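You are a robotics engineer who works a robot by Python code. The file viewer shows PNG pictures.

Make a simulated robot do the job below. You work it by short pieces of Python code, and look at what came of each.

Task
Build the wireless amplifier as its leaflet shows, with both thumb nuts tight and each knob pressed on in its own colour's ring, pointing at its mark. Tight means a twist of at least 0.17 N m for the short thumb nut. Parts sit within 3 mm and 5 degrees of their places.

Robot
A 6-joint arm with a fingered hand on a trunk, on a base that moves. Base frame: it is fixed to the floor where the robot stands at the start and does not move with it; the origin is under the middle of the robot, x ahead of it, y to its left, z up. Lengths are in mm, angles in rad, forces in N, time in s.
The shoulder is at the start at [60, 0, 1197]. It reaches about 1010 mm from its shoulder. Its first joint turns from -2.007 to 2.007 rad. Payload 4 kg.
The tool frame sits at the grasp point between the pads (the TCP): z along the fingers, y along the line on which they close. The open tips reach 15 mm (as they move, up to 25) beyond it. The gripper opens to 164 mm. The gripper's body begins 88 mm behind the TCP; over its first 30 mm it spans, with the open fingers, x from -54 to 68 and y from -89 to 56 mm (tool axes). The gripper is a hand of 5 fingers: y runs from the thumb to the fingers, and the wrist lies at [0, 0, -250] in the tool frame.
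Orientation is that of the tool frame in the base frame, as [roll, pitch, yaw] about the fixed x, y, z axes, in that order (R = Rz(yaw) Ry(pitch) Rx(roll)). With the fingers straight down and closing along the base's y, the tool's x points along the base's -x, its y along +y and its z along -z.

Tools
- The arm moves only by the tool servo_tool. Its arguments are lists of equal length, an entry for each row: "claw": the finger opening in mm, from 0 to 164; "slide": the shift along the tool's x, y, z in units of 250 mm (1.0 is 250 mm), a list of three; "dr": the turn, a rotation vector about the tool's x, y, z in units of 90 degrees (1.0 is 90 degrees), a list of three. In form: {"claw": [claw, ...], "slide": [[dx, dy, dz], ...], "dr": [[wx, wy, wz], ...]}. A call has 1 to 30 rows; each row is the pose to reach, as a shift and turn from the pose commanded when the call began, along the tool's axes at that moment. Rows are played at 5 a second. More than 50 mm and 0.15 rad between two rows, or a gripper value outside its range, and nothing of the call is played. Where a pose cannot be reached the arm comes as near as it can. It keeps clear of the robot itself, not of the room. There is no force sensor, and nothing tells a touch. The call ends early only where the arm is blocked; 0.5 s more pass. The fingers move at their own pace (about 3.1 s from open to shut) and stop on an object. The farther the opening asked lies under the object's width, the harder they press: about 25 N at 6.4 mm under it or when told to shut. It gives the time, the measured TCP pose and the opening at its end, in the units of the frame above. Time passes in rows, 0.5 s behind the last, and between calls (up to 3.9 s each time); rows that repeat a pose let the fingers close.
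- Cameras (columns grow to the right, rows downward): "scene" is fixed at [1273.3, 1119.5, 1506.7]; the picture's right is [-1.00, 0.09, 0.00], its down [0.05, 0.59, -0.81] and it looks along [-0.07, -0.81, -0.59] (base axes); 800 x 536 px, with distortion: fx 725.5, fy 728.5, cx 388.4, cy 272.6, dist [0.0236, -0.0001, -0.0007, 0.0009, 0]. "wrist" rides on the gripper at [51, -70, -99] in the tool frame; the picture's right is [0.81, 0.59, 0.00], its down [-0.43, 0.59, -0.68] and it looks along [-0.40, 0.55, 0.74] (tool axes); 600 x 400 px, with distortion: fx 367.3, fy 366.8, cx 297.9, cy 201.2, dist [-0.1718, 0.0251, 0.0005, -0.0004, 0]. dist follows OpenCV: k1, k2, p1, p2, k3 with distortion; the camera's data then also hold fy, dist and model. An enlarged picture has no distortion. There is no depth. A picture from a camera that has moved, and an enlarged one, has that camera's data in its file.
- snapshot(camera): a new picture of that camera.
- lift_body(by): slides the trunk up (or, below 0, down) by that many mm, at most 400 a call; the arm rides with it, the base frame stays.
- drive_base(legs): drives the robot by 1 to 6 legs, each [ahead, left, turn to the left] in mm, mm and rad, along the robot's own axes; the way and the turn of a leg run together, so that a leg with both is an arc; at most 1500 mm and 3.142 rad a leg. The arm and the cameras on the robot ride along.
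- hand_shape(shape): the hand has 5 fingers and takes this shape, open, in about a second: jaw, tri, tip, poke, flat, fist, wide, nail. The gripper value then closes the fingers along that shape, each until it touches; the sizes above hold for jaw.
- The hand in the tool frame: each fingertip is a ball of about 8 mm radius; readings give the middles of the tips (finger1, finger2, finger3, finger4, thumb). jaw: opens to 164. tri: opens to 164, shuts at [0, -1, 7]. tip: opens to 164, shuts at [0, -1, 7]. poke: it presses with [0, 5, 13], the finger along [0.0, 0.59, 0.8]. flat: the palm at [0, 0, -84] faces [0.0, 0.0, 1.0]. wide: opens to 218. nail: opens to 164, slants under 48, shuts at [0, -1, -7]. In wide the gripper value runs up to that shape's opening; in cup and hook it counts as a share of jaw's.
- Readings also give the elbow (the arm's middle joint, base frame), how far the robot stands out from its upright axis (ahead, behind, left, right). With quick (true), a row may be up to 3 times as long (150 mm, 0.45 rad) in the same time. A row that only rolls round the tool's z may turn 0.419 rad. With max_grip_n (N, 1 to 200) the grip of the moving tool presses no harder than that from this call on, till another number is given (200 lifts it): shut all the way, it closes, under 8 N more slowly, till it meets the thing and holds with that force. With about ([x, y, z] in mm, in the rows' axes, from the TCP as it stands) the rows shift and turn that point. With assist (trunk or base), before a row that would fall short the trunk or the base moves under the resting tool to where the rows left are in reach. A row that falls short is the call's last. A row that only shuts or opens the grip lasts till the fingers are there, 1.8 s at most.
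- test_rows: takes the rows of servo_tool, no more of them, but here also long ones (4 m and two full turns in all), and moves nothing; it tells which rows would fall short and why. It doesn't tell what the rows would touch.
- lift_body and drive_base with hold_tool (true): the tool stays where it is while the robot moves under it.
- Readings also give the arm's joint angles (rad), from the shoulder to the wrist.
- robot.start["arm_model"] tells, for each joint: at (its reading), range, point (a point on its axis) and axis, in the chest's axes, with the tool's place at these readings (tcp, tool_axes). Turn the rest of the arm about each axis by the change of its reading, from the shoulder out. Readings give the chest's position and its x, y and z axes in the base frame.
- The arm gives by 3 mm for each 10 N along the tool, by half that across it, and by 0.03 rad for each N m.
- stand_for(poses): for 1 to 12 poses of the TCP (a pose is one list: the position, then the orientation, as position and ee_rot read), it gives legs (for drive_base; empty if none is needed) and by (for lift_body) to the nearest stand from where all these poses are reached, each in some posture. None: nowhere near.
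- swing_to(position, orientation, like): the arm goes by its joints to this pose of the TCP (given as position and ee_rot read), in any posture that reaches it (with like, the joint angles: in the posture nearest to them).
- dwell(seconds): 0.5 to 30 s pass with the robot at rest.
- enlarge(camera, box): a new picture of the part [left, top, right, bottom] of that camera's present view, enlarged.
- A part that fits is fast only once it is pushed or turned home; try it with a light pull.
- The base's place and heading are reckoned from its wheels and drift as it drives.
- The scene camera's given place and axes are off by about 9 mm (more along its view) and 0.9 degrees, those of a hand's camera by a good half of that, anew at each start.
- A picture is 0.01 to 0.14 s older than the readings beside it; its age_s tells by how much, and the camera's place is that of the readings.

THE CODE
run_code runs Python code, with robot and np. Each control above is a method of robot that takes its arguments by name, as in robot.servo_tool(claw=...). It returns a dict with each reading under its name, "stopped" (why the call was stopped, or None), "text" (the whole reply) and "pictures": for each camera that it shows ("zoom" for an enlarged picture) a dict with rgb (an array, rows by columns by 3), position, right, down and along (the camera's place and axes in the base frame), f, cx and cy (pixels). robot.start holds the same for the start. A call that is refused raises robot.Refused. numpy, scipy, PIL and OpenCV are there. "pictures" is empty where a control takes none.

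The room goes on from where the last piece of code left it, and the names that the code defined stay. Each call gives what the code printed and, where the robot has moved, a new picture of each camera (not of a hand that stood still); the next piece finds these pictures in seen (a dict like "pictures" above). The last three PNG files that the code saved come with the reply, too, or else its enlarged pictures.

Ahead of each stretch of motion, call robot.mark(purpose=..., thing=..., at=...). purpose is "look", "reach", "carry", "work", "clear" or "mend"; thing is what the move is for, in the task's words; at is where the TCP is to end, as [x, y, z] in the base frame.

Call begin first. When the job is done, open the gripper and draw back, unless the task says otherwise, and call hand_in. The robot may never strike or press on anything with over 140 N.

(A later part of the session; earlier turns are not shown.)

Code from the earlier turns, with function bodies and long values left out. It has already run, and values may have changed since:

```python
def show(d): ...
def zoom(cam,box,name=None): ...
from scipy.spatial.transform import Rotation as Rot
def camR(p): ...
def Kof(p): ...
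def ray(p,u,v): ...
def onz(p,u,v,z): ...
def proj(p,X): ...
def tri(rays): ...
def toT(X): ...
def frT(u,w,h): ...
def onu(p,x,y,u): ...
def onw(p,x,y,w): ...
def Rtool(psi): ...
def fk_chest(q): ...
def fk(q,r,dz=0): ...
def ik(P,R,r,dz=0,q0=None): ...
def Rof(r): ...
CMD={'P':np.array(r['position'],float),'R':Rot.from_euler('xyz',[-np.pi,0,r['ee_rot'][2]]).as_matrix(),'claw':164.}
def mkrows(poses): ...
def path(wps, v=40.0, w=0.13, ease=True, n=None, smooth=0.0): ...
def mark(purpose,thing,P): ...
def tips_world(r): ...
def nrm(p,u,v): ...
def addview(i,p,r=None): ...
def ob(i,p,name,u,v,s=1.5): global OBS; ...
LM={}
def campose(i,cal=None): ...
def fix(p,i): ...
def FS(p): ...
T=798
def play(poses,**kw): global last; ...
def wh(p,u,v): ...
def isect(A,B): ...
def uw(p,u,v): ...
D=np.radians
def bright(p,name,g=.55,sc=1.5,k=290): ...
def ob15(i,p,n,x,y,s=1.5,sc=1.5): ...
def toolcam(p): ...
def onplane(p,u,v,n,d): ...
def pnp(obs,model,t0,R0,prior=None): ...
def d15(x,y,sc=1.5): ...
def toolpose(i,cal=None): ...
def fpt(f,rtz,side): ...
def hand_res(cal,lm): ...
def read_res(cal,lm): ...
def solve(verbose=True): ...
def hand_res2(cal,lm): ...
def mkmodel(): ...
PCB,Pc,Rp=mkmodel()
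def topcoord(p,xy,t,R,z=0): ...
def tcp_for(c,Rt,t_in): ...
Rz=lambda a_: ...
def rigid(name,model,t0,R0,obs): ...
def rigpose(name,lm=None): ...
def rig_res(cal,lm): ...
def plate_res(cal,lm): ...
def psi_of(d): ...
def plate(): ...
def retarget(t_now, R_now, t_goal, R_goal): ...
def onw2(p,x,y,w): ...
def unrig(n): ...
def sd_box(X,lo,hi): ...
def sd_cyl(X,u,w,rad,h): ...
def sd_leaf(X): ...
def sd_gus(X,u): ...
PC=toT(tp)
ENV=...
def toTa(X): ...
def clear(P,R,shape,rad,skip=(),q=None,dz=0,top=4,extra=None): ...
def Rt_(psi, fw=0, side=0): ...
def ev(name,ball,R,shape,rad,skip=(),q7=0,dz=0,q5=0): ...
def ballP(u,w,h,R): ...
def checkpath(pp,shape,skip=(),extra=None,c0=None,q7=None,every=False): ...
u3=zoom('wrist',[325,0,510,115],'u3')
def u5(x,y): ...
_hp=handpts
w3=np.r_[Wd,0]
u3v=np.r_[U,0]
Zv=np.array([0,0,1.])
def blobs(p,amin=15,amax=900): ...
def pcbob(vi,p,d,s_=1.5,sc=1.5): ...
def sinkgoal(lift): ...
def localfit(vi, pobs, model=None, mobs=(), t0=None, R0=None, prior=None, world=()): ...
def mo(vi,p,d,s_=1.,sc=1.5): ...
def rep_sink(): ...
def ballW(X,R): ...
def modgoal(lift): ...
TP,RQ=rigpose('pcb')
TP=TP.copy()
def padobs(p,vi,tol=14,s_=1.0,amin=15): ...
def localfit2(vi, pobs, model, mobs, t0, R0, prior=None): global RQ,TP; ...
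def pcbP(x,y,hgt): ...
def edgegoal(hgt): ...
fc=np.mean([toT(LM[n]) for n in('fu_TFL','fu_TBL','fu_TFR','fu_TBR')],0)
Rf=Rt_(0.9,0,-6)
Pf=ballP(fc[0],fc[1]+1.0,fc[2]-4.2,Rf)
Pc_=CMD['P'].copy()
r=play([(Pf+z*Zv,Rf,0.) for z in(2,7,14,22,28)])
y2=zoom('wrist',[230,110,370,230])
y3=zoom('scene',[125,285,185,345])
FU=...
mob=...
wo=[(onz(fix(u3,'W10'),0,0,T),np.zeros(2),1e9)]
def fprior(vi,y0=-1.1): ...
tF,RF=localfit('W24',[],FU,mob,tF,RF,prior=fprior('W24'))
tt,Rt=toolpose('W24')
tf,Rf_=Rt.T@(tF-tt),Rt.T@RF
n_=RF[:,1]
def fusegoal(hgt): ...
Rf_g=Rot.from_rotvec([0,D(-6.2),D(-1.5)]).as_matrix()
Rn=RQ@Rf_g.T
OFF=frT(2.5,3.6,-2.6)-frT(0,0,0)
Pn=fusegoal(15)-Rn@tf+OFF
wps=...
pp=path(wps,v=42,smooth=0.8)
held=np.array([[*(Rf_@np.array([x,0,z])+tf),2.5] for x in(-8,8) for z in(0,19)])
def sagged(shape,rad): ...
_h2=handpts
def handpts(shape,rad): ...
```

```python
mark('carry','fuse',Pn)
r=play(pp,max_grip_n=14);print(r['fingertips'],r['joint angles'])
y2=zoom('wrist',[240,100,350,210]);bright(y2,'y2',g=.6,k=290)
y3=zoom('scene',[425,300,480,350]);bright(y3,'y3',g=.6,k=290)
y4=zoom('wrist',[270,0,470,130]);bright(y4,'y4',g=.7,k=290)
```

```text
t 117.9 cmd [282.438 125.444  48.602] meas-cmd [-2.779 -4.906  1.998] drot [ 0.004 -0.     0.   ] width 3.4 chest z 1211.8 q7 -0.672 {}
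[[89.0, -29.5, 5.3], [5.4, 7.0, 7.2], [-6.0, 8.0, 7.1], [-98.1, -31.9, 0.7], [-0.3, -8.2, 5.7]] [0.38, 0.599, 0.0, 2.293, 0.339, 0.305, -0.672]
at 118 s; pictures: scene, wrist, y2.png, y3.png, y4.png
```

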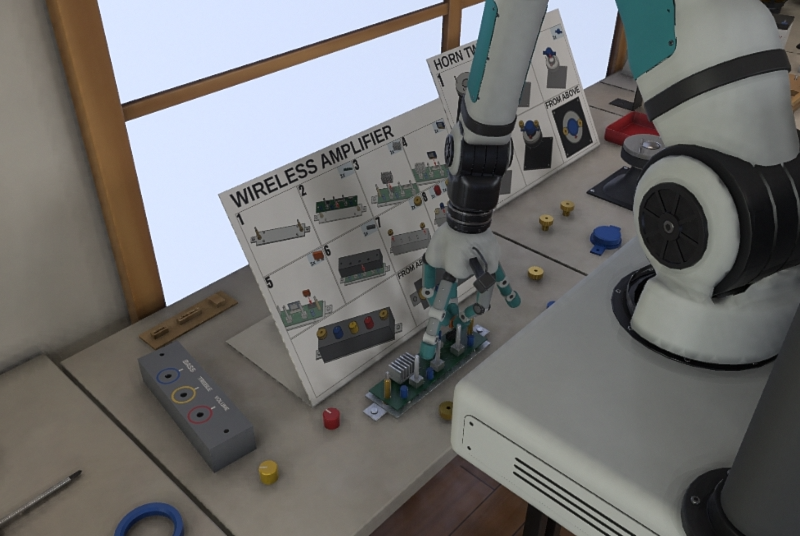

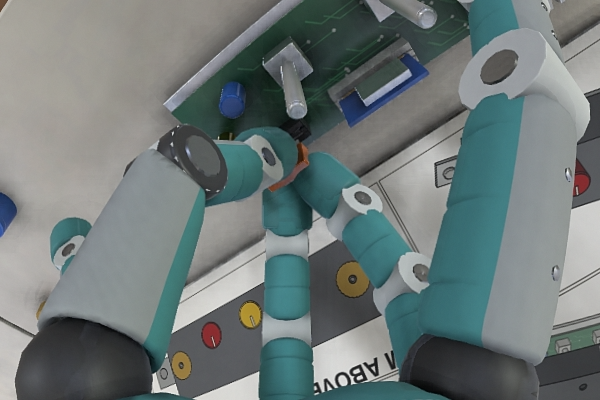

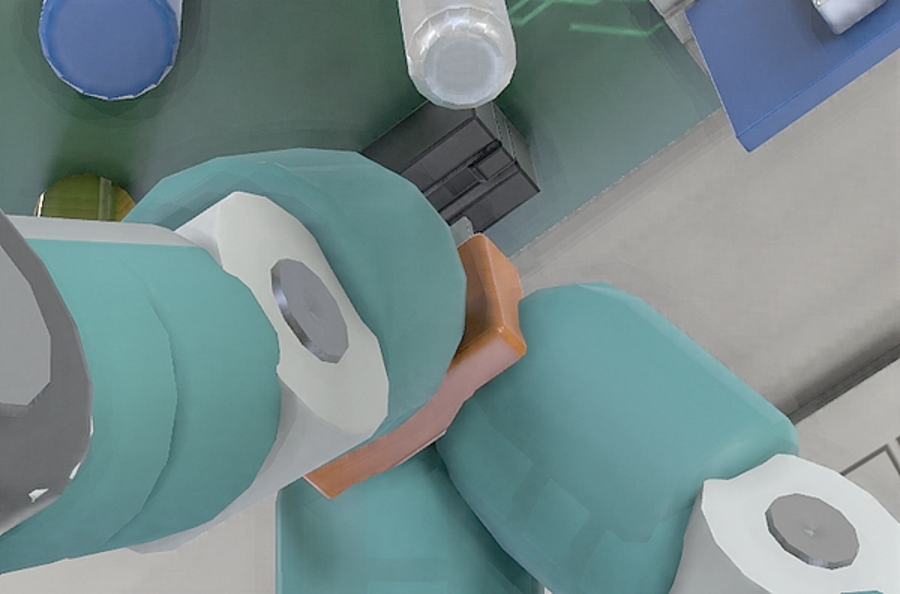

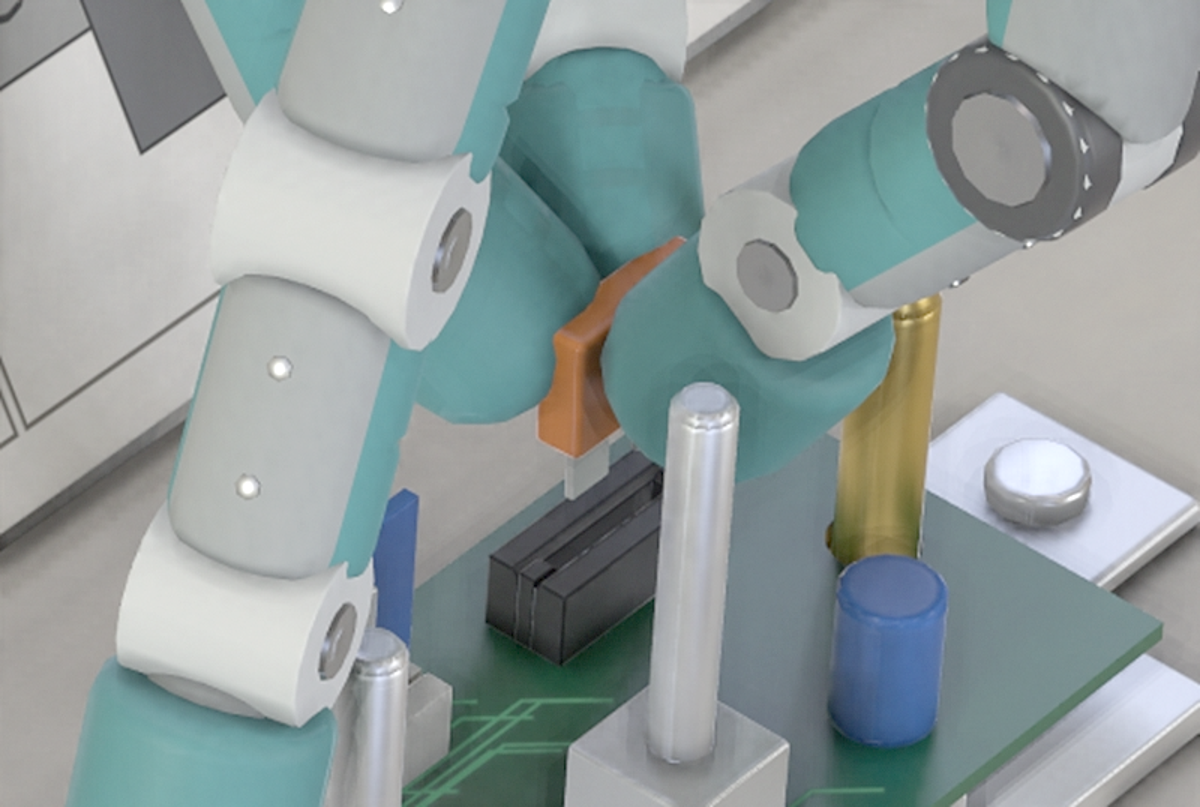

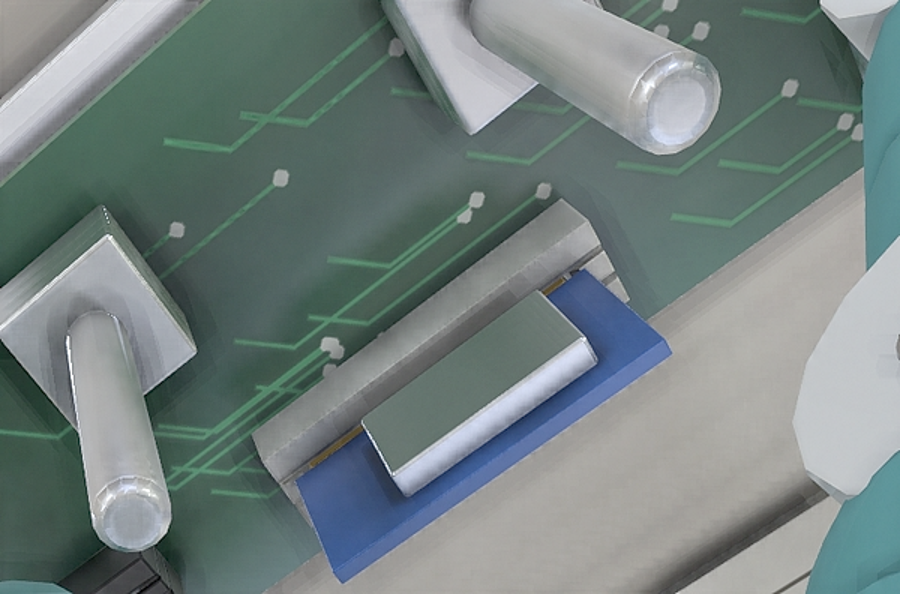

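```python
addview('W25',y2,r)
PCB.update(hBL=np.array([-54.8,18.3,-7.8]),hFL=np.array([-54.8,9.7,-7.8]),hFLb=np.array([-54.8,9.7,0]),hBLb=np.array([-54.8,18.3,0]))
FU['blF']=np.array([7.2,-.5,19.5])
po=padobs(y4,'W25')+mo('W25',y4,dict(p_shY=(680,110),p_shR=(130,520)),1.5)+mo('W25',y2,dict(hBL=(540,188),hFL=(476,117)),2)
SP=mo('S',y3,dict(p_shR=(706,399),hBL=(490,558),hFL=(565,597),hFLb=(560,666),hBLb=(486,622),cFR=(1163,626)),1.5)
mob=mo('W25',y2,dict(TFL=(503,326),TBL=(529,351),TFR=(304,476),TBR=(331,501),BFL=(481,231),blF=(465,215)),2.5)+mo('S',y3,dict(TBL=(555,334),TFL=(583,349),BFL=(576,460),BBL=(537,437),TBR=(676,234),blF=(573,501)),2.5)
tt,Rt=toolpose('W25')
tF,RF=localfit2('W25',po+SP,FU,mob,tt+Rt@tf,Rt@Rf_,prior=fprior('W25',-0.9))
print('blade ends',[RQ.T@(RF@np.array([x,0,19.5])+tF-TP) for x in(7.2,-7.2)])
def tri2(pw,vi,a1,ps,a2): 
    X,e=tri([ray(fix(pw,vi),*d15(*a1)),ray(FS(ps),*d15(*a2))]);return RQ.T@(X-TP),e
print('blade',tri2(y2,'W25',(465,215),y3,(573,501)),'hBL',tri2(y2,'W25',(540,188),y3,(490,558)),'hFL',tri2(y2,'W25',(476,117),y3,(565,597)),'body BFL',tri2(y2,'W25',(481,231),y3,(576,460)),'TFL',tri2(y2,'W25',(503,326),y3,(583,349)))
for nm,xy in dict(slotLF=(555,571),slotLB=(540,560),slotRB=(655,480)).items(): print(nm,topcoord(FS(y3),d15(*xy),TP,RQ,z=-7.3))
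```

```text
pads W25 9 of 14 shift [ 0.568 -0.078]
view [-0.82   0.474  0.625] [-1.179 -2.605 -1.137] pcb shift [ 0.02   0.108 -0.04 ] [ 0.084 -0.054 -0.196]
res pcb [ 0.6 -1.7  0.2  0.3 -1.8  3.7  0.3  0.2  0.4 -0.1  0.   0.7 -0.3  0.2 -0.5  0.3  1.7 -0.6 -0.9 -0.7  1.7 -0.1 -0.4  0.2 -0.3 -1.1 -0.5  0.4  0.2 -0.6 -0.1
  1.3  0.1  0.2  0.1  0.5  1.  -2. ]
res part [-1.8 -1.3  2.3  3.8 -3.1 -2.9  1.2  1.  -0.6 -0.9 -0.1  0.3 -3.2 -1.8  0.7  0.4  0.6  0.7 -0.2  0.5 -0.5 -0.8 -0.2 -0.2  0.1]
sigma part [0.171 0.376 0.368] [0.992 0.848 1.055]
in hand [ 0.81  -0.886  3.309] [ 0.012 -6.217 -2.057] off [ 2.74   4.601 -2.639]
part in pcb [-66.113  13.352 -34.576] [ 0.108 -0.098 -0.52 ]
blade ends [array([-58.947,  13.25 , -15.064]), array([-73.346,  13.381, -15.089])]
blade (array([-58.858,  12.627, -15.145]), [0.03, 0.03]) hBL (array([-54.714,  18.319,  -7.714]), [0.04, 0.04]) hFL (array([-54.849,   9.786,  -8.091]), [0.05, 0.05]) body BFL (array([-56.902,  11.093, -21.925]), [0.01, 0.01]) TFL (array([-56.719,  11.185, -34.792]), [0.15, 0.15])
slotLF [-57.74   13.216  -7.3  ]
slotLB [-57.984  15.157  -7.3  ]
slotRB [-73.777  14.756  -7.3  ]
at 118 s; pictures: none, as the robot has not moved
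```

```python
def fusegoal(hgt): return pcbP(-66.0,14.0,hgt+19.5)
P1,R1=retarget(tF,RF,fusegoal(8.8),RQ)
r=play([(P1+4*Zv,R1,0),(P1+1.2*Zv,R1,0),(P1,R1,0)]);print(r['fingertips'],r['joint angles'])
y2=zoom('wrist',[240,100,350,210]);bright(y2,'y2',g=.6,k=290)
y3=zoom('scene',[425,300,480,350]);bright(y3,'y3',g=.6,k=290)
y4=zoom('wrist',[270,0,470,130])
```

```text
t 119.3 cmd [282.515 126.105  42.339] meas-cmd [-1.556 -4.033  3.461] drot [ 0.006 -0.003  0.001] width 3.8 chest z 1211.8 q7 -0.672 {}
[[89.0, -29.5, 5.3], [6.7, 7.3, 6.0], [-6.4, 6.8, 7.2], [-98.1, -31.9, 0.7], [-0.3, -8.2, 5.7]] [0.377, 0.62, 0.0, 2.285, 0.351, 0.295, -0.672]
at 119 s; pictures: scene, wrist, y2.png, y3.png
```

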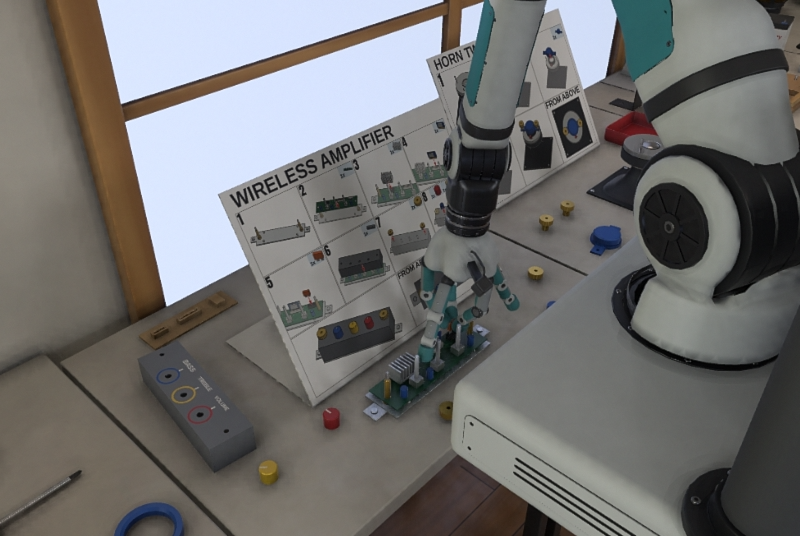

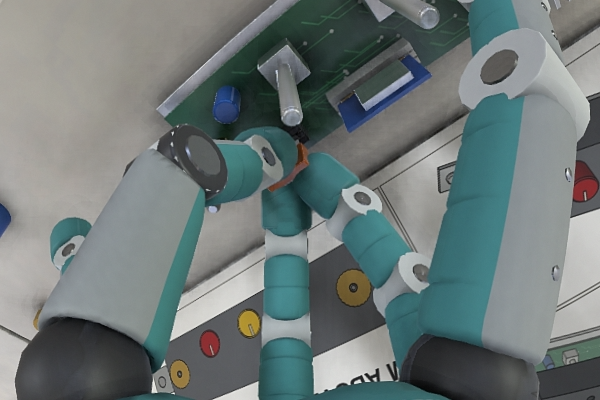

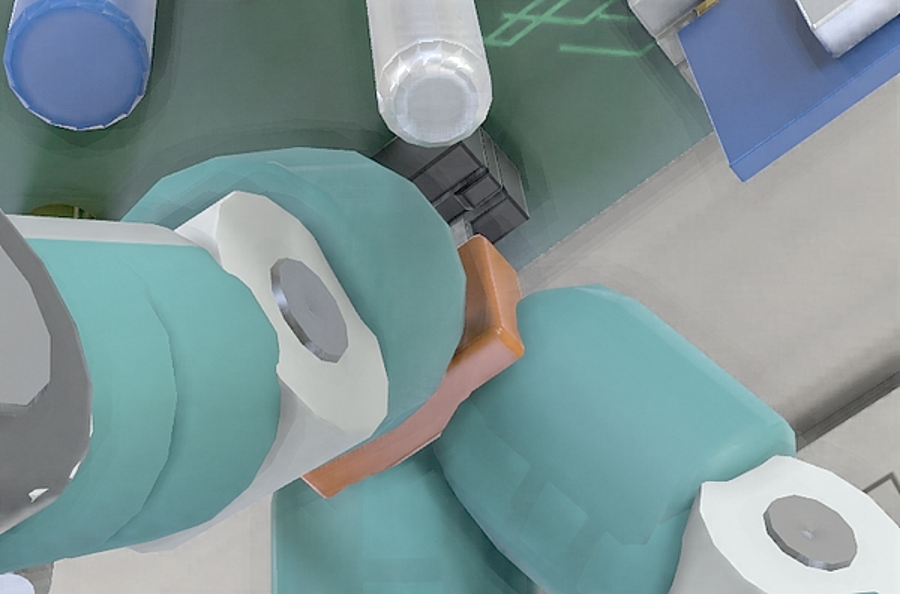

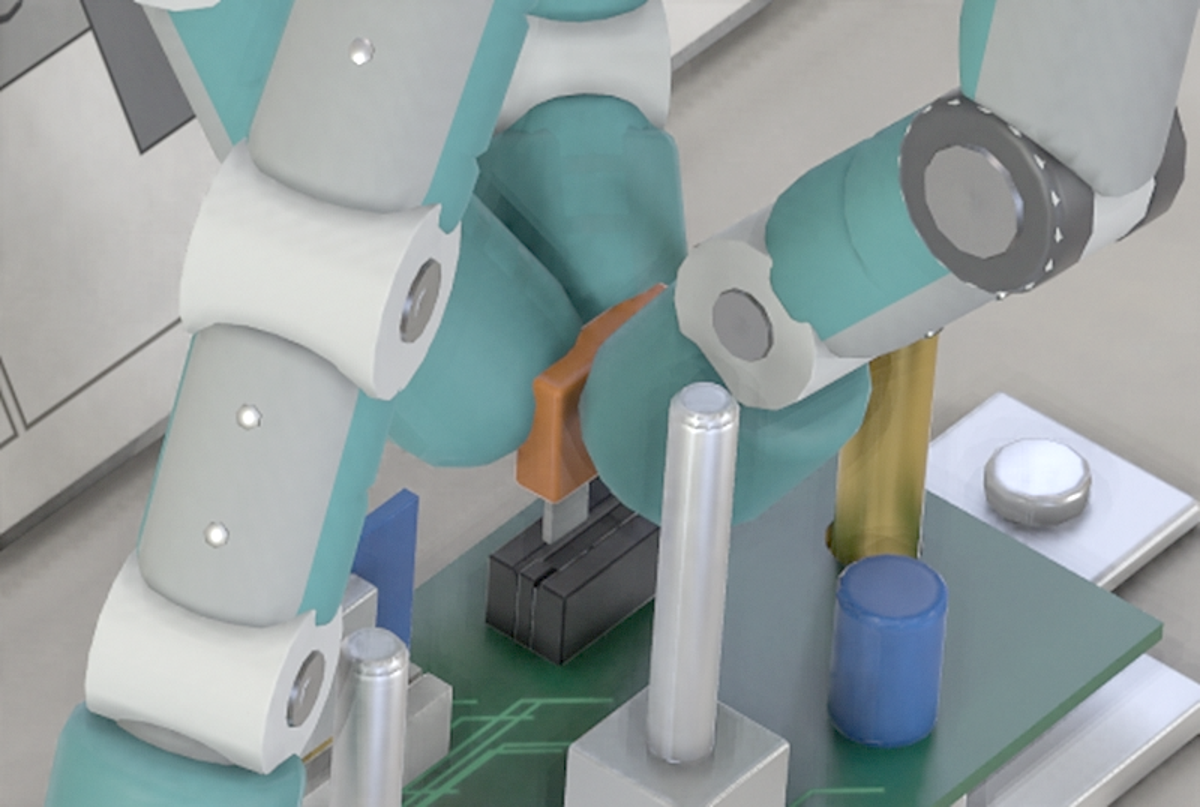

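```python
addview('W26',y2,r)
po=[o for o in padobs(y4,'W26')]+mo('W26',y2,dict(hBL=(529,216),hFL=(463,143),p_shR=(435,104)),2)
mob=mo('W26',y2,dict(TFL=(502,326),TBL=(527,351),TFR=(301,476),TBR=(328,501),BFL=(480,233),blF=(465,216)),2.5)+mo('S',y3,dict(TBL=(533,378),TFL=(561,393),BFL=(555,504),BBL=(516,481),TBR=(655,281),blF=(551,545)),2.5)
tF,RF=localfit2('W26',po+SP,FU,mob,fusegoal(8.8),RQ,prior=fprior('W26',-0.9))
print('blade ends',[RQ.T@(RF@np.array([x,0,19.5])+tF-TP) for x in(7.2,-7.2)])
print('blade',tri2(y2,'W26',(465,216),y3,(551,545)),'hBL',tri2(y2,'W26',(529,216),y3,(490,558)),'hFL',tri2(y2,'W26',(463,143),y3,(565,597)),'body BFL',tri2(y2,'W26',(480,233),y3,(555,504)))
```

```text
pads W26 7 of 11 shift [-0.754  1.421]
view [-0.269  0.531 -0.417] [-0.097 -2.159 -2.685] pcb shift [-0.    -0.073 -0.017] [ 0.073 -0.055 -0.018]
res pcb [ 0.1  0.1 -1.9  3.7  0.4 -0.2  2.5 -1.3  0.   0.4 -0.1  0.3 -0.   0.3  0.  -0.3 -0.5 -1.4  0.5 -0.9 -0.1  0.3  0.2 -0.6 -0.1  1.2  0.1  0.1  0.1  0.5  0.9
 -2.6]
res part [-2.1 -0.8  2.3  4.3 -2.9 -2.7  1.4  1.2 -0.5 -1.1 -0.2  0.3 -3.  -1.6  0.7  0.7  0.3  0.9 -0.4  0.6 -0.3 -1.  -0.2 -0.1 -0.2]
sigma part [0.171 0.374 0.376] [0.97  0.877 1.065]
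in hand [ 0.664 -0.954  3.188] [-0.129 -5.838 -2.017] off [ 2.086  3.647 -3.05 ]
part in pcb [-65.59   14.884 -28.792] [0.082 0.119 0.176]
blade ends [array([-58.349,  14.878,  -9.307]), array([-72.749,  14.834,  -9.277])]
blade (array([-58.215,  14.235,  -9.459]), [0.03, 0.03]) hBL (array([-54.945,  18.49 ,  -7.478]), [0.05, 0.05]) hFL (array([-54.893,   9.856,  -8.025]), [0.08, 0.08]) body BFL (array([-56.318,  12.676, -16.296]), [0.03, 0.03])
at 119 s; pictures: none, as the robot has not moved
```

```python
P1=CMD['P']-0.45*u3v-0.75*w3;R1=CMD['R']
mark('work','fuse',P1-11*Zv)
r=play([(P1-z*Zv,R1,0) for z in(0,0.7,1.8,3,4.2,5)]);print(r['fingertips'],r['joint angles'])
y2=zoom('wrist',[240,100,350,210]);bright(y2,'y2',g=.6,k=290)
y3=zoom('scene',[425,300,480,350]);bright(y3,'y3',g=.6,k=290)
y4=zoom('wrist',[270,0,470,130])
```

```text
t 120.8 cmd [282.065 125.355  37.339] meas-cmd [-2.248 -3.829  3.561] drot [ 0.004 -0.004  0.002] width 4.1 chest z 1211.9 q7 -0.684 {}
[[89.0, -29.5, 5.3], [6.7, 7.3, 6.0], [-5.7, 6.3, 6.1], [-98.1, -31.9, 0.7], [-0.3, -8.2, 5.7]] [0.379, 0.63, 0.0, 2.281, 0.361, 0.288, -0.684]
at 121 s; pictures: scene, wrist, y2.png, y3.png
```

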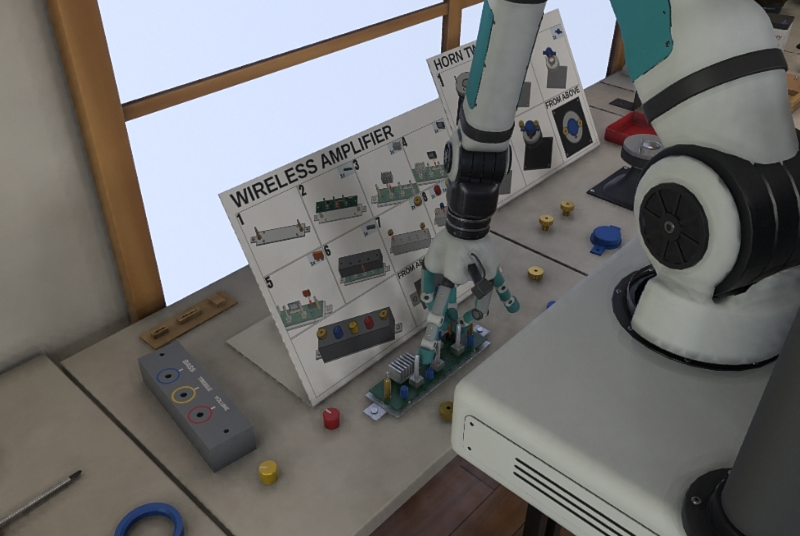

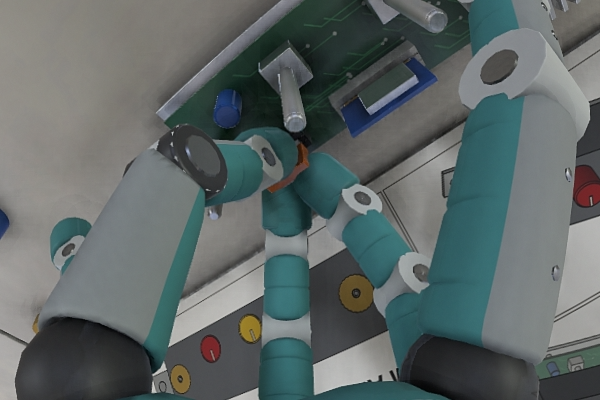

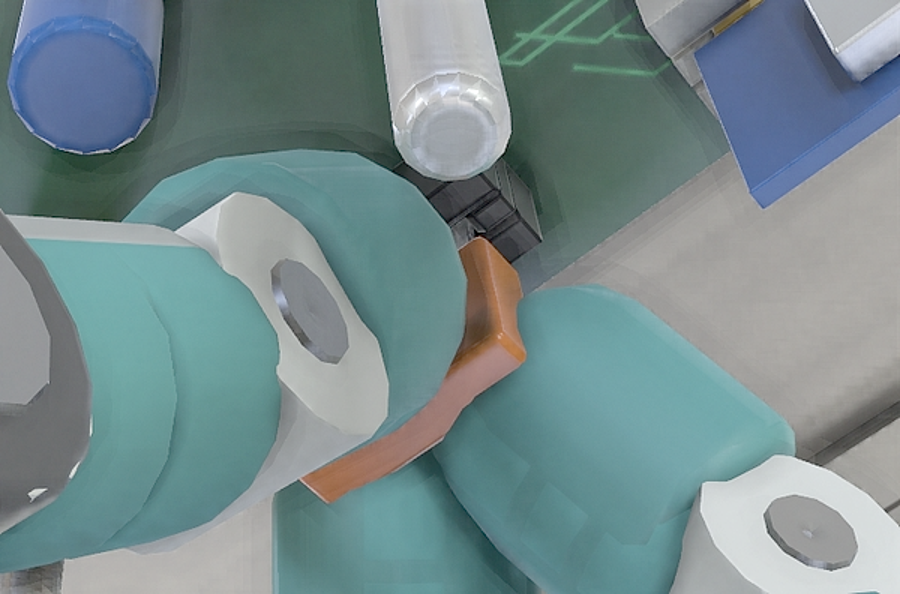

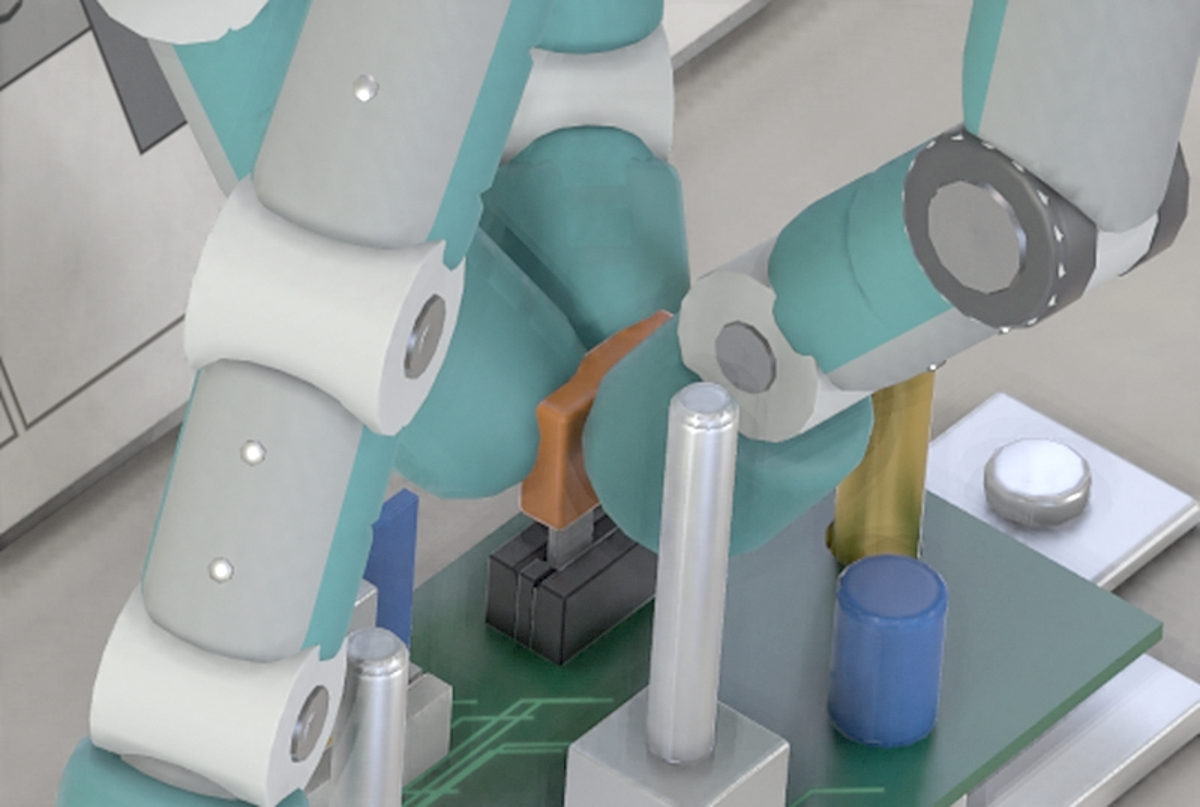

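```python
P2=CMD['P'].copy();R2=CMD['R']
mark('work','fuse',P2-9.5*Zv)
r=play([(P2-z*Zv,R2,0) for z in(0,1,2.5,4,5.5,7,8.5,9.5)],max_grip_n=25);print(r['fingertips'],r['joint angles'])
y2=zoom('wrist',[240,100,350,210]);bright(y2,'y2',g=.6,k=290)
y3=zoom('scene',[425,300,480,350]);bright(y3,'y3',g=.6,k=290)
y4=zoom('wrist',[270,0,470,130])
```

```text
t 122.5 cmd [282.065 125.355  27.839] meas-cmd [-2.942 -3.11   7.561] drot [ 0.002 -0.004  0.002] width 4.8 chest z 1211.1 q7 -0.705 {}
[[89.0, -29.5, 5.3], [6.7, 7.3, 6.0], [-5.4, 7.7, 6.2], [-98.1, -31.9, 0.7], [0.7, -7.3, 4.3]] [0.379, 0.649, 0.0, 2.276, 0.379, 0.274, -0.705]
at 123 s; pictures: scene, wrist, y2.png, y3.png
```

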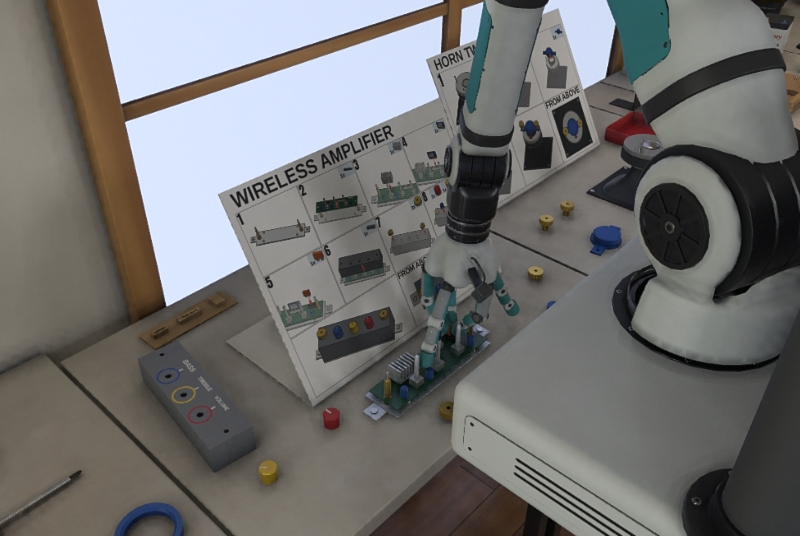

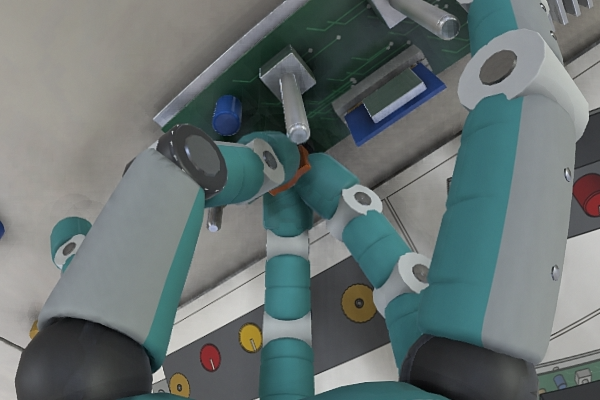

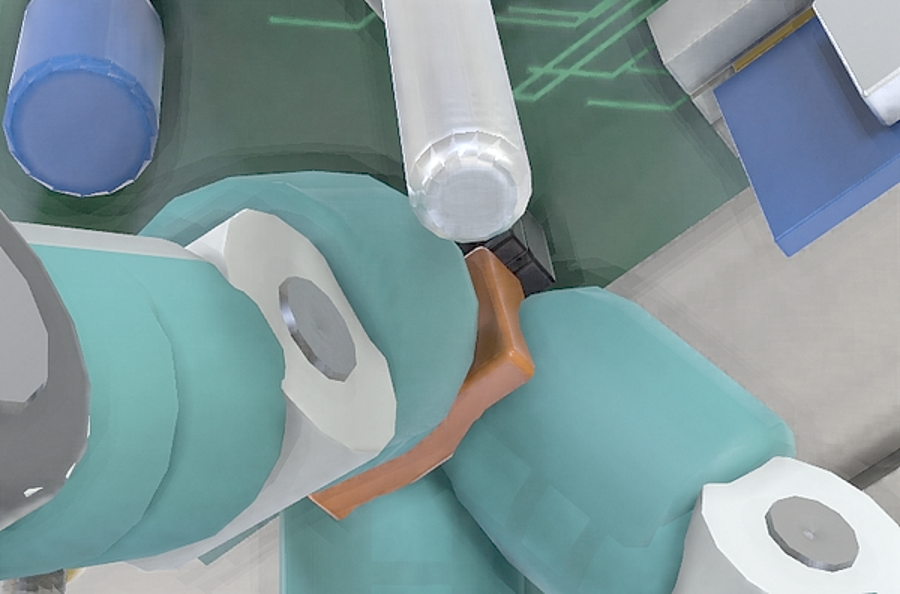

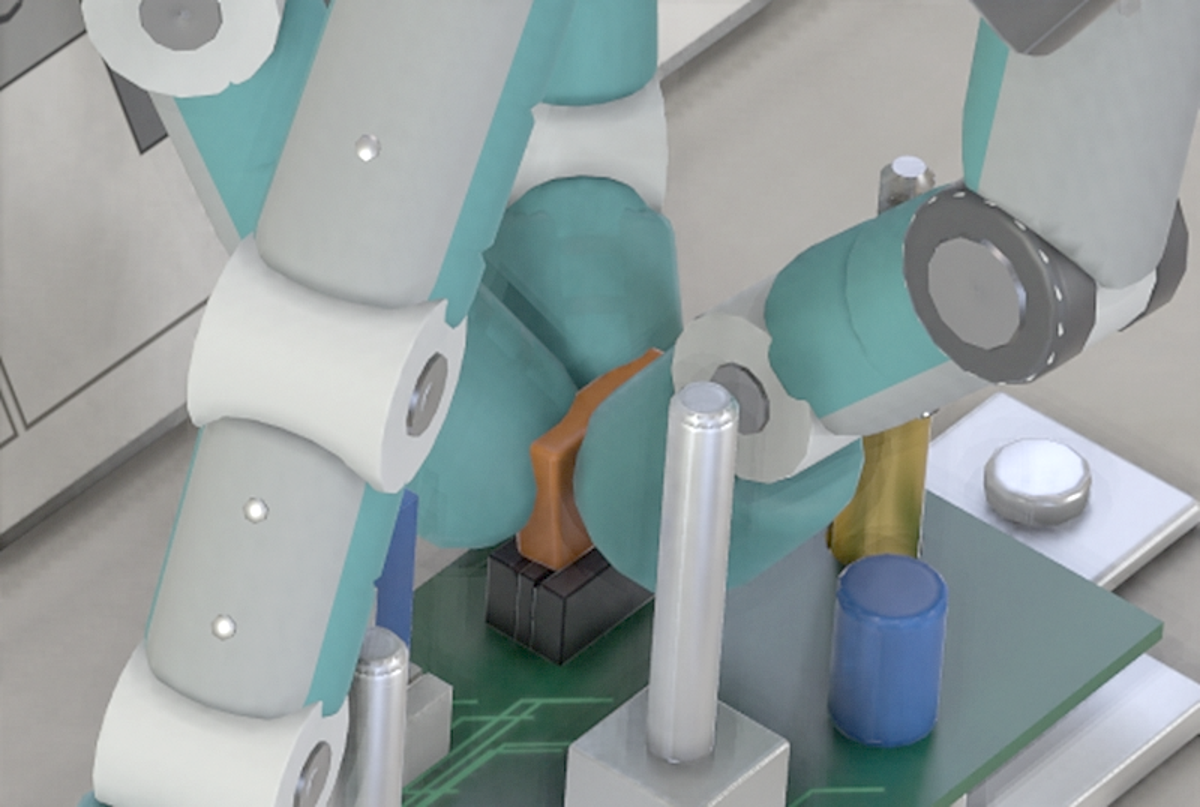

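```python
P3=CMD['P'].copy();R3=CMD['R'].copy()
mark('clear','fuse',P3+90*Zv)
r=play([(P3+3*Zv,R3,0),(P3+5*Zv,R3,0),(P3+5*Zv,R3,13.),(P3+14*Zv,R3,20.),(P3+36*Zv,R3,30.),(P3+66*Zv+6*u3v-6*w3,Rz(D(-4))@R3,41.),(P3+92*Zv+22*u3v-14*w3,Rt_(-8,0,-4),52.)],max_grip_n=200)
y3=zoom('scene',[425,300,480,350]);bright(y3,'y3',g=.6,k=290)
y2=zoom('wrist',[170,20,370,170]);bright(y2,'y2',g=.7,k=290)
cvs=zoom('scene',[130,335,270,480]);bright(cvs,'cvs',g=.7,k=290)
```

```text
t 125.2 cmd [304.065 111.355 119.839] meas-cmd [-3.109 -2.363  1.061] drot [ 0.001 -0.001  0.004] width 50.7 chest z 1210.5 q7 -0.307 {}
at 125 s; pictures: scene, wrist, y3.png, y2.png, cvs.png
```

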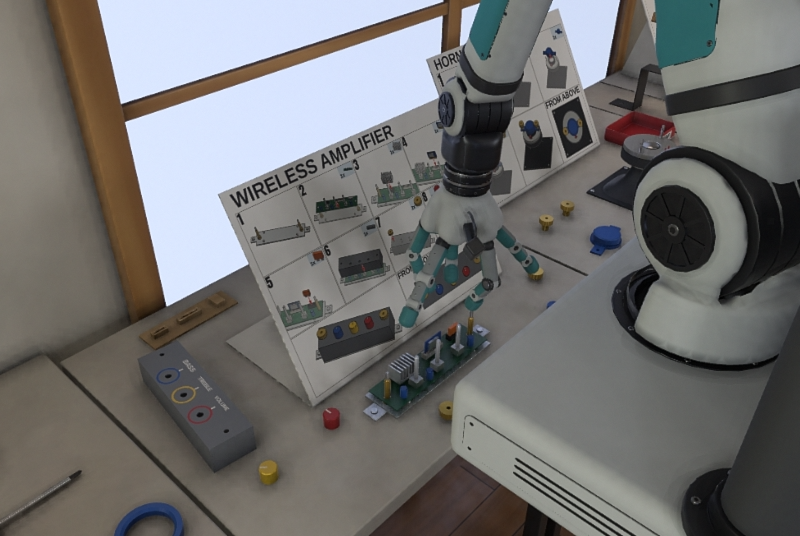

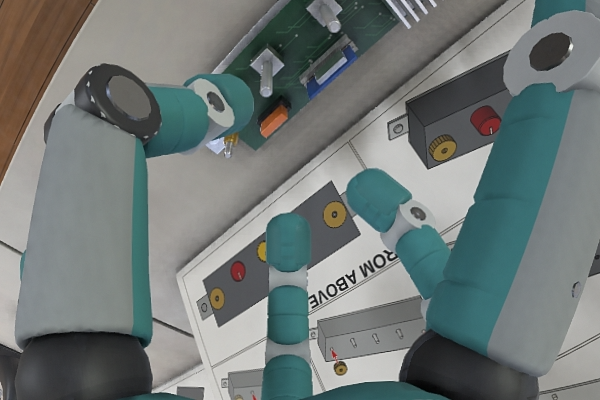

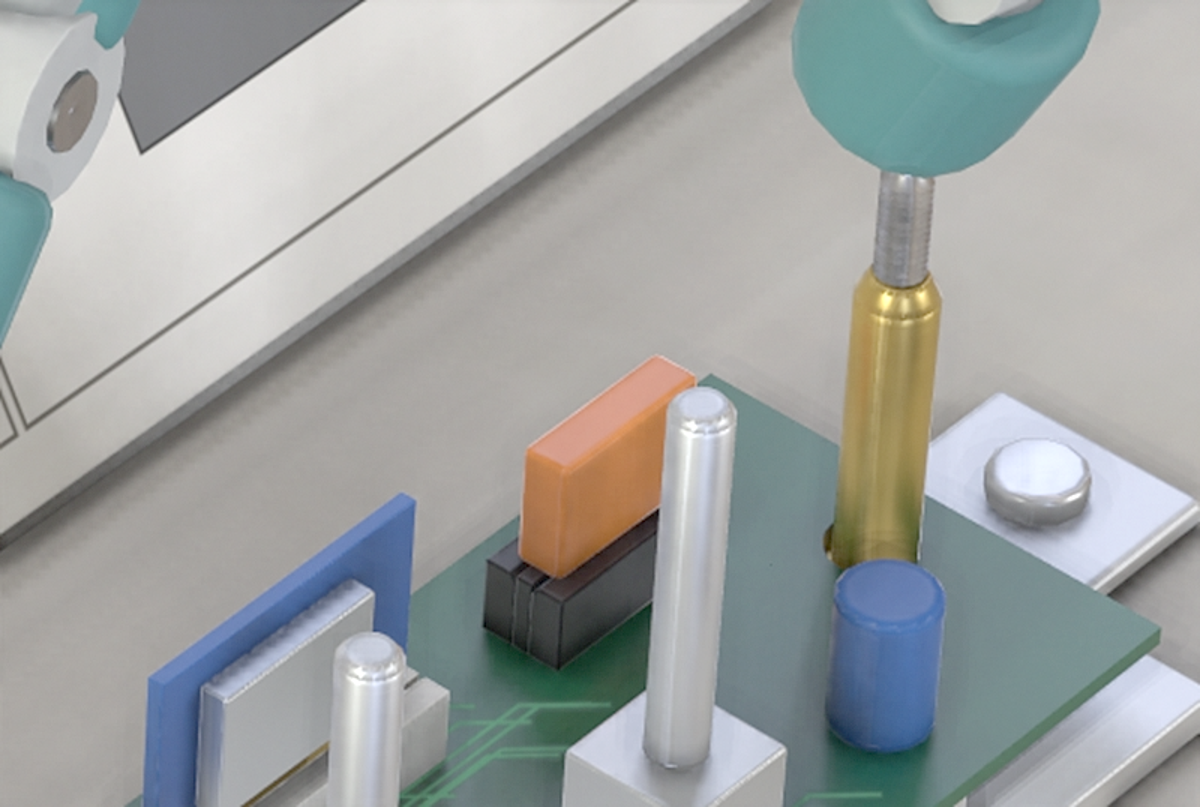

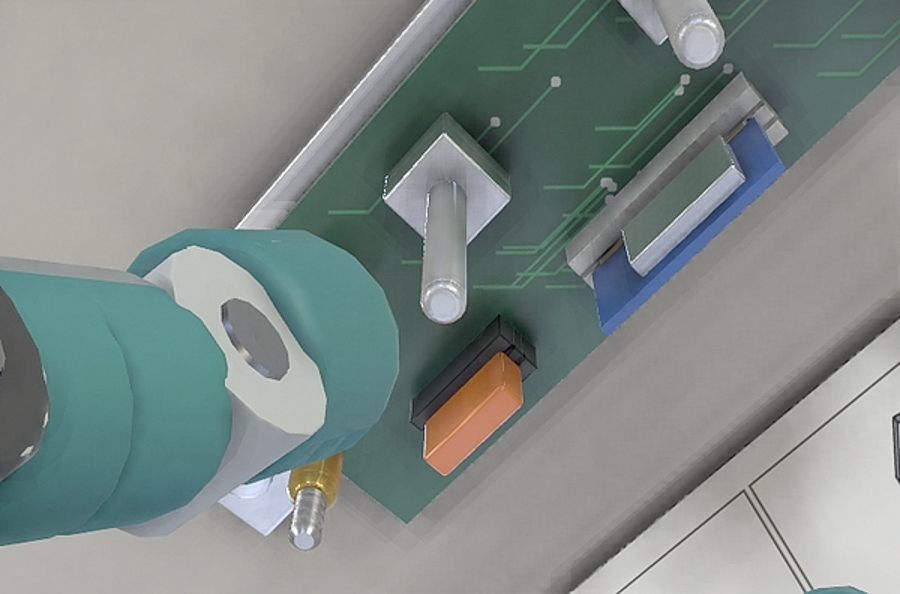

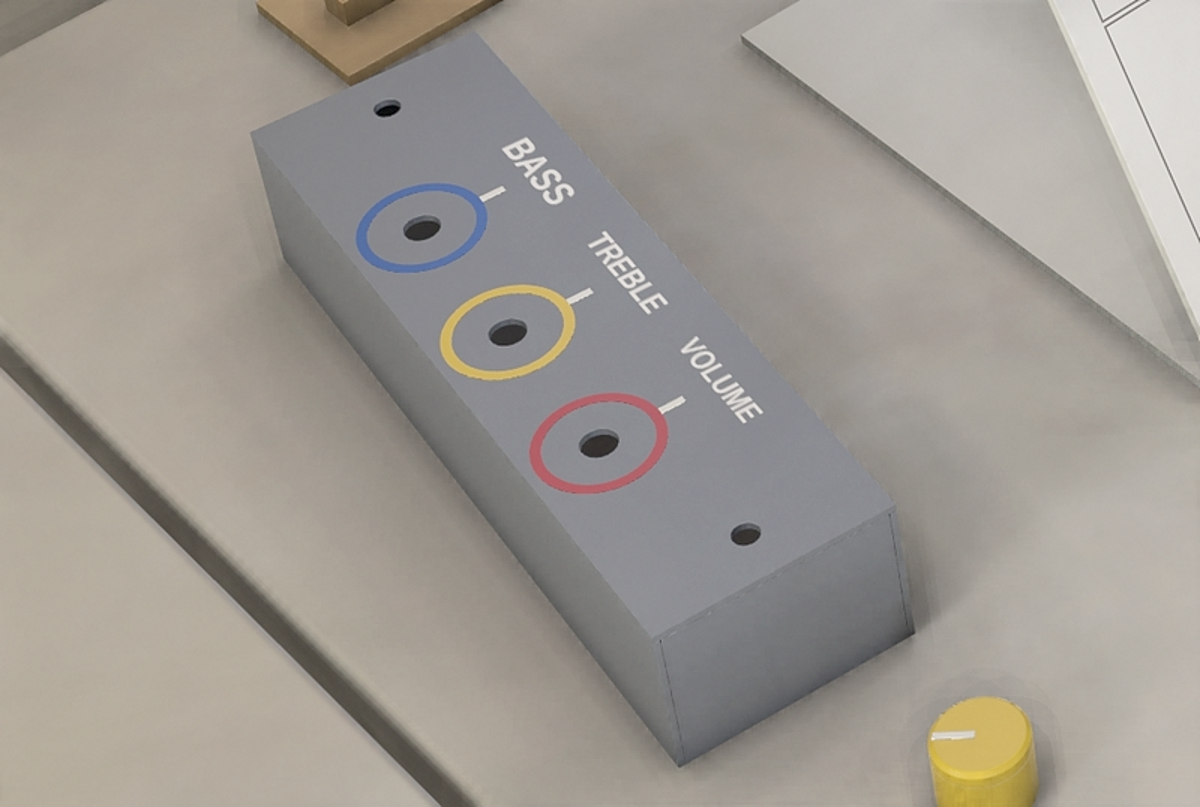

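```python
ENV['fuse']=lambda X:sd_box(X,[PC[0]-75.3,PC[1]+11.5,0],[PC[0]-56.7,PC[1]+16.5,34])
print([toT(LM[n]) for n in('cv_blue','cv_yel','cv_red','cv_h1')])
CV_=FS(cvs);hc_=np.mean([LM[n][2] for n in('cv_blue','cv_yel','cv_red','cv_h1')])
pts={n:onz(CV_,*d15(*xy),hc_) for n,xy in dict(hL=(387,108),hR=(746,534),B=(421,228),Y=(507,332),R=(599,443),cFL=(251,132),cBL=(474,31),cFR=(654,640),cBR=(895,508),mB0=(483,201),mB1=(502,187),mY0=(571,303),mY1=(591,290),mR0=(664,413),mR1=(683,398)).items()}
cc=(pts['hL']+pts['hR'])/2;ux=pts['hL']-pts['hR'];print('hole spacing',np.linalg.norm(ux));ux/=np.linalg.norm(ux);Rc=np.array([ux,[ux[1],-ux[0],0],[0,0,-1]]).T
for n in pts: print(n,Rc.T@(pts[n]-cc))
print('centre',toT(cc),'psi',np.degrees(psi_of(ux)))
n_=Rc[:,0];print('bottom',[Rc.T@(onplane(CV_,*d15(*xy),n_,n_@cc-100)-cc) for xy in((680,767),(915,634))])
q2b=zoom('scene',[360,305,500,420]);bright(q2b,'q2b',g=.8,k=280)
```

```text
[array([628.496, 317.039,  43.299]), array([633.682, 273.547,  43.15 ]), array([638.948, 229.915,  42.877]), array([632.284, 184.9  ,  42.992])]
hole spacing 176.38818098698343
hL [88.194  0.     0.   ]
hR [-88.194  -0.      0.   ]
B [ 44.087 -12.172   0.   ]
Y [  0.116 -12.108   0.   ]
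R [-44.112 -12.007   0.   ]
cFL [100.884 -29.13    0.   ]
cBL [101.103  29.199   0.   ]
cFR [-102.035  -29.396    0.   ]
cBR [-102.036   28.687    0.   ]
mB0 [43.339  3.221  0.   ]
mB1 [44.919  8.886  0.   ]
mY0 [-0.649  3.491  0.   ]
mY1 [0.269 9.02  0.   ]
mR0 [-45.075   3.438   0.   ]
mR1 [-43.654   8.923   0.   ]
centre [621.673 272.348  43.079] psi -96.83802585506035
bottom [array([-100.   ,  -28.808,   43.044]), array([-100.   ,   29.755,   43.176])]
at 125 s; pictures: q2b.png
```

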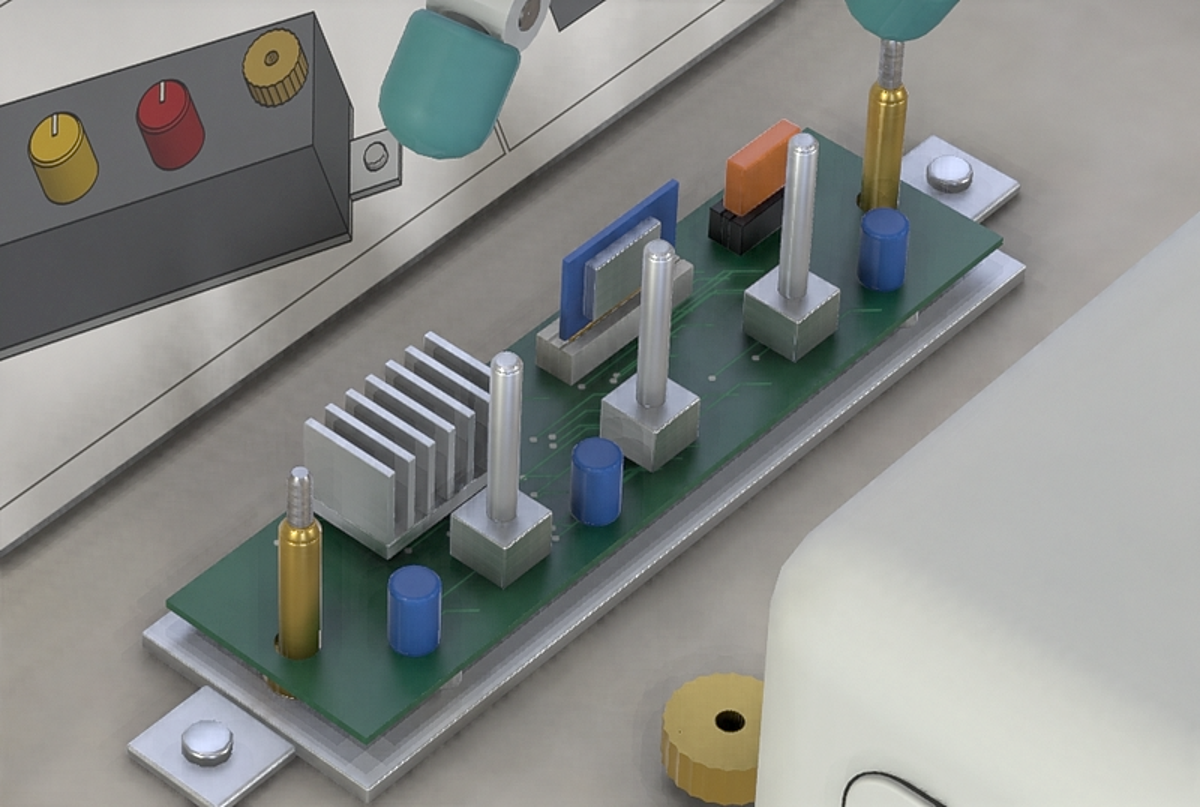

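```python
cu=toT(cc);cpsi=np.degrees(psi_of(ux))
ENV['cover']=lambda X,cu=cu,a_=D(cpsi):sd_box(np.c_[(X[:,0]-cu[0])*np.cos(a_)-(X[:,1]-cu[1])*np.sin(a_),(X[:,0]-cu[0])*np.sin(a_)+(X[:,1]-cu[1])*np.cos(a_),X[:,2]],[-101.3,-29.2,0],[101.3,29.2,43.1])
for n,(u_,w_,r_,h_) in dict(yellow=(621,124,10.5,19.5),red=(513,133,10.5,19.5),blue=(122.4,51,10.5,19.5),nut1=(398,34,12.5,17),nut2=(62.4,125.6,12.5,17)).items(): ENV[n]=(lambda X,u_=u_,w_=w_,r_=r_,h_=h_:sd_cyl(X,u_,w_,r_,h_))
OFF=frT(2.6,3.6,-2.2)-frT(0,0,0)
Rcv=Rt_(cpsi)
def covP(y,depth): return cc+Rc@np.array([0,-y,depth-7])+OFF
Pg=covP(20.6,13)
mark('reach','cover',Pg)
r=robot.hand_shape(shape='jaw');CMD['claw']=164
wps=[(frT(450,110,145),Rt_(-42),160),(frT(600,170,135),Rt_(-82),152),(Pg+55*Zv,Rcv,148),(Pg,Rcv,148)]
pp=path(wps,v=36,w=0.14,smooth=0.8)
checkpath(pp,'jaw')
r=play(pp);print(r['fingertips'])
y2=zoom('wrist',[120,0,480,260]);bright(y2,'y2',g=.8,k=280)
y3=zoom('scene',[90,300,290,490]);bright(y3,'y3',g=.7,k=290)
```

```text
rows 17 worst [((6.1, 'cover', '22'), 16), ((8.2, 'cover', '22'), 15), ((10.0, 'leaflet', '22'), 9)] end q [-0.47  0.91  0.    1.63 -0.    0.6   2.17]
t 130.0 cmd [644.727 278.401  34.879] meas-cmd [-1.252 -2.989  2.121] drot [-0.001 -0.002  0.003] width 147.3 chest z 1211.5 q7 2.168 {}
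[[77.3, -25.3, 5.9], [48.3, 66.9, 6.8], [-47.3, 66.3, 5.5], [-77.8, -26.1, 7.3], [-0.5, -82.5, 6.2]]
at 130 s; pictures: scene, wrist, y2.png, y3.png
```

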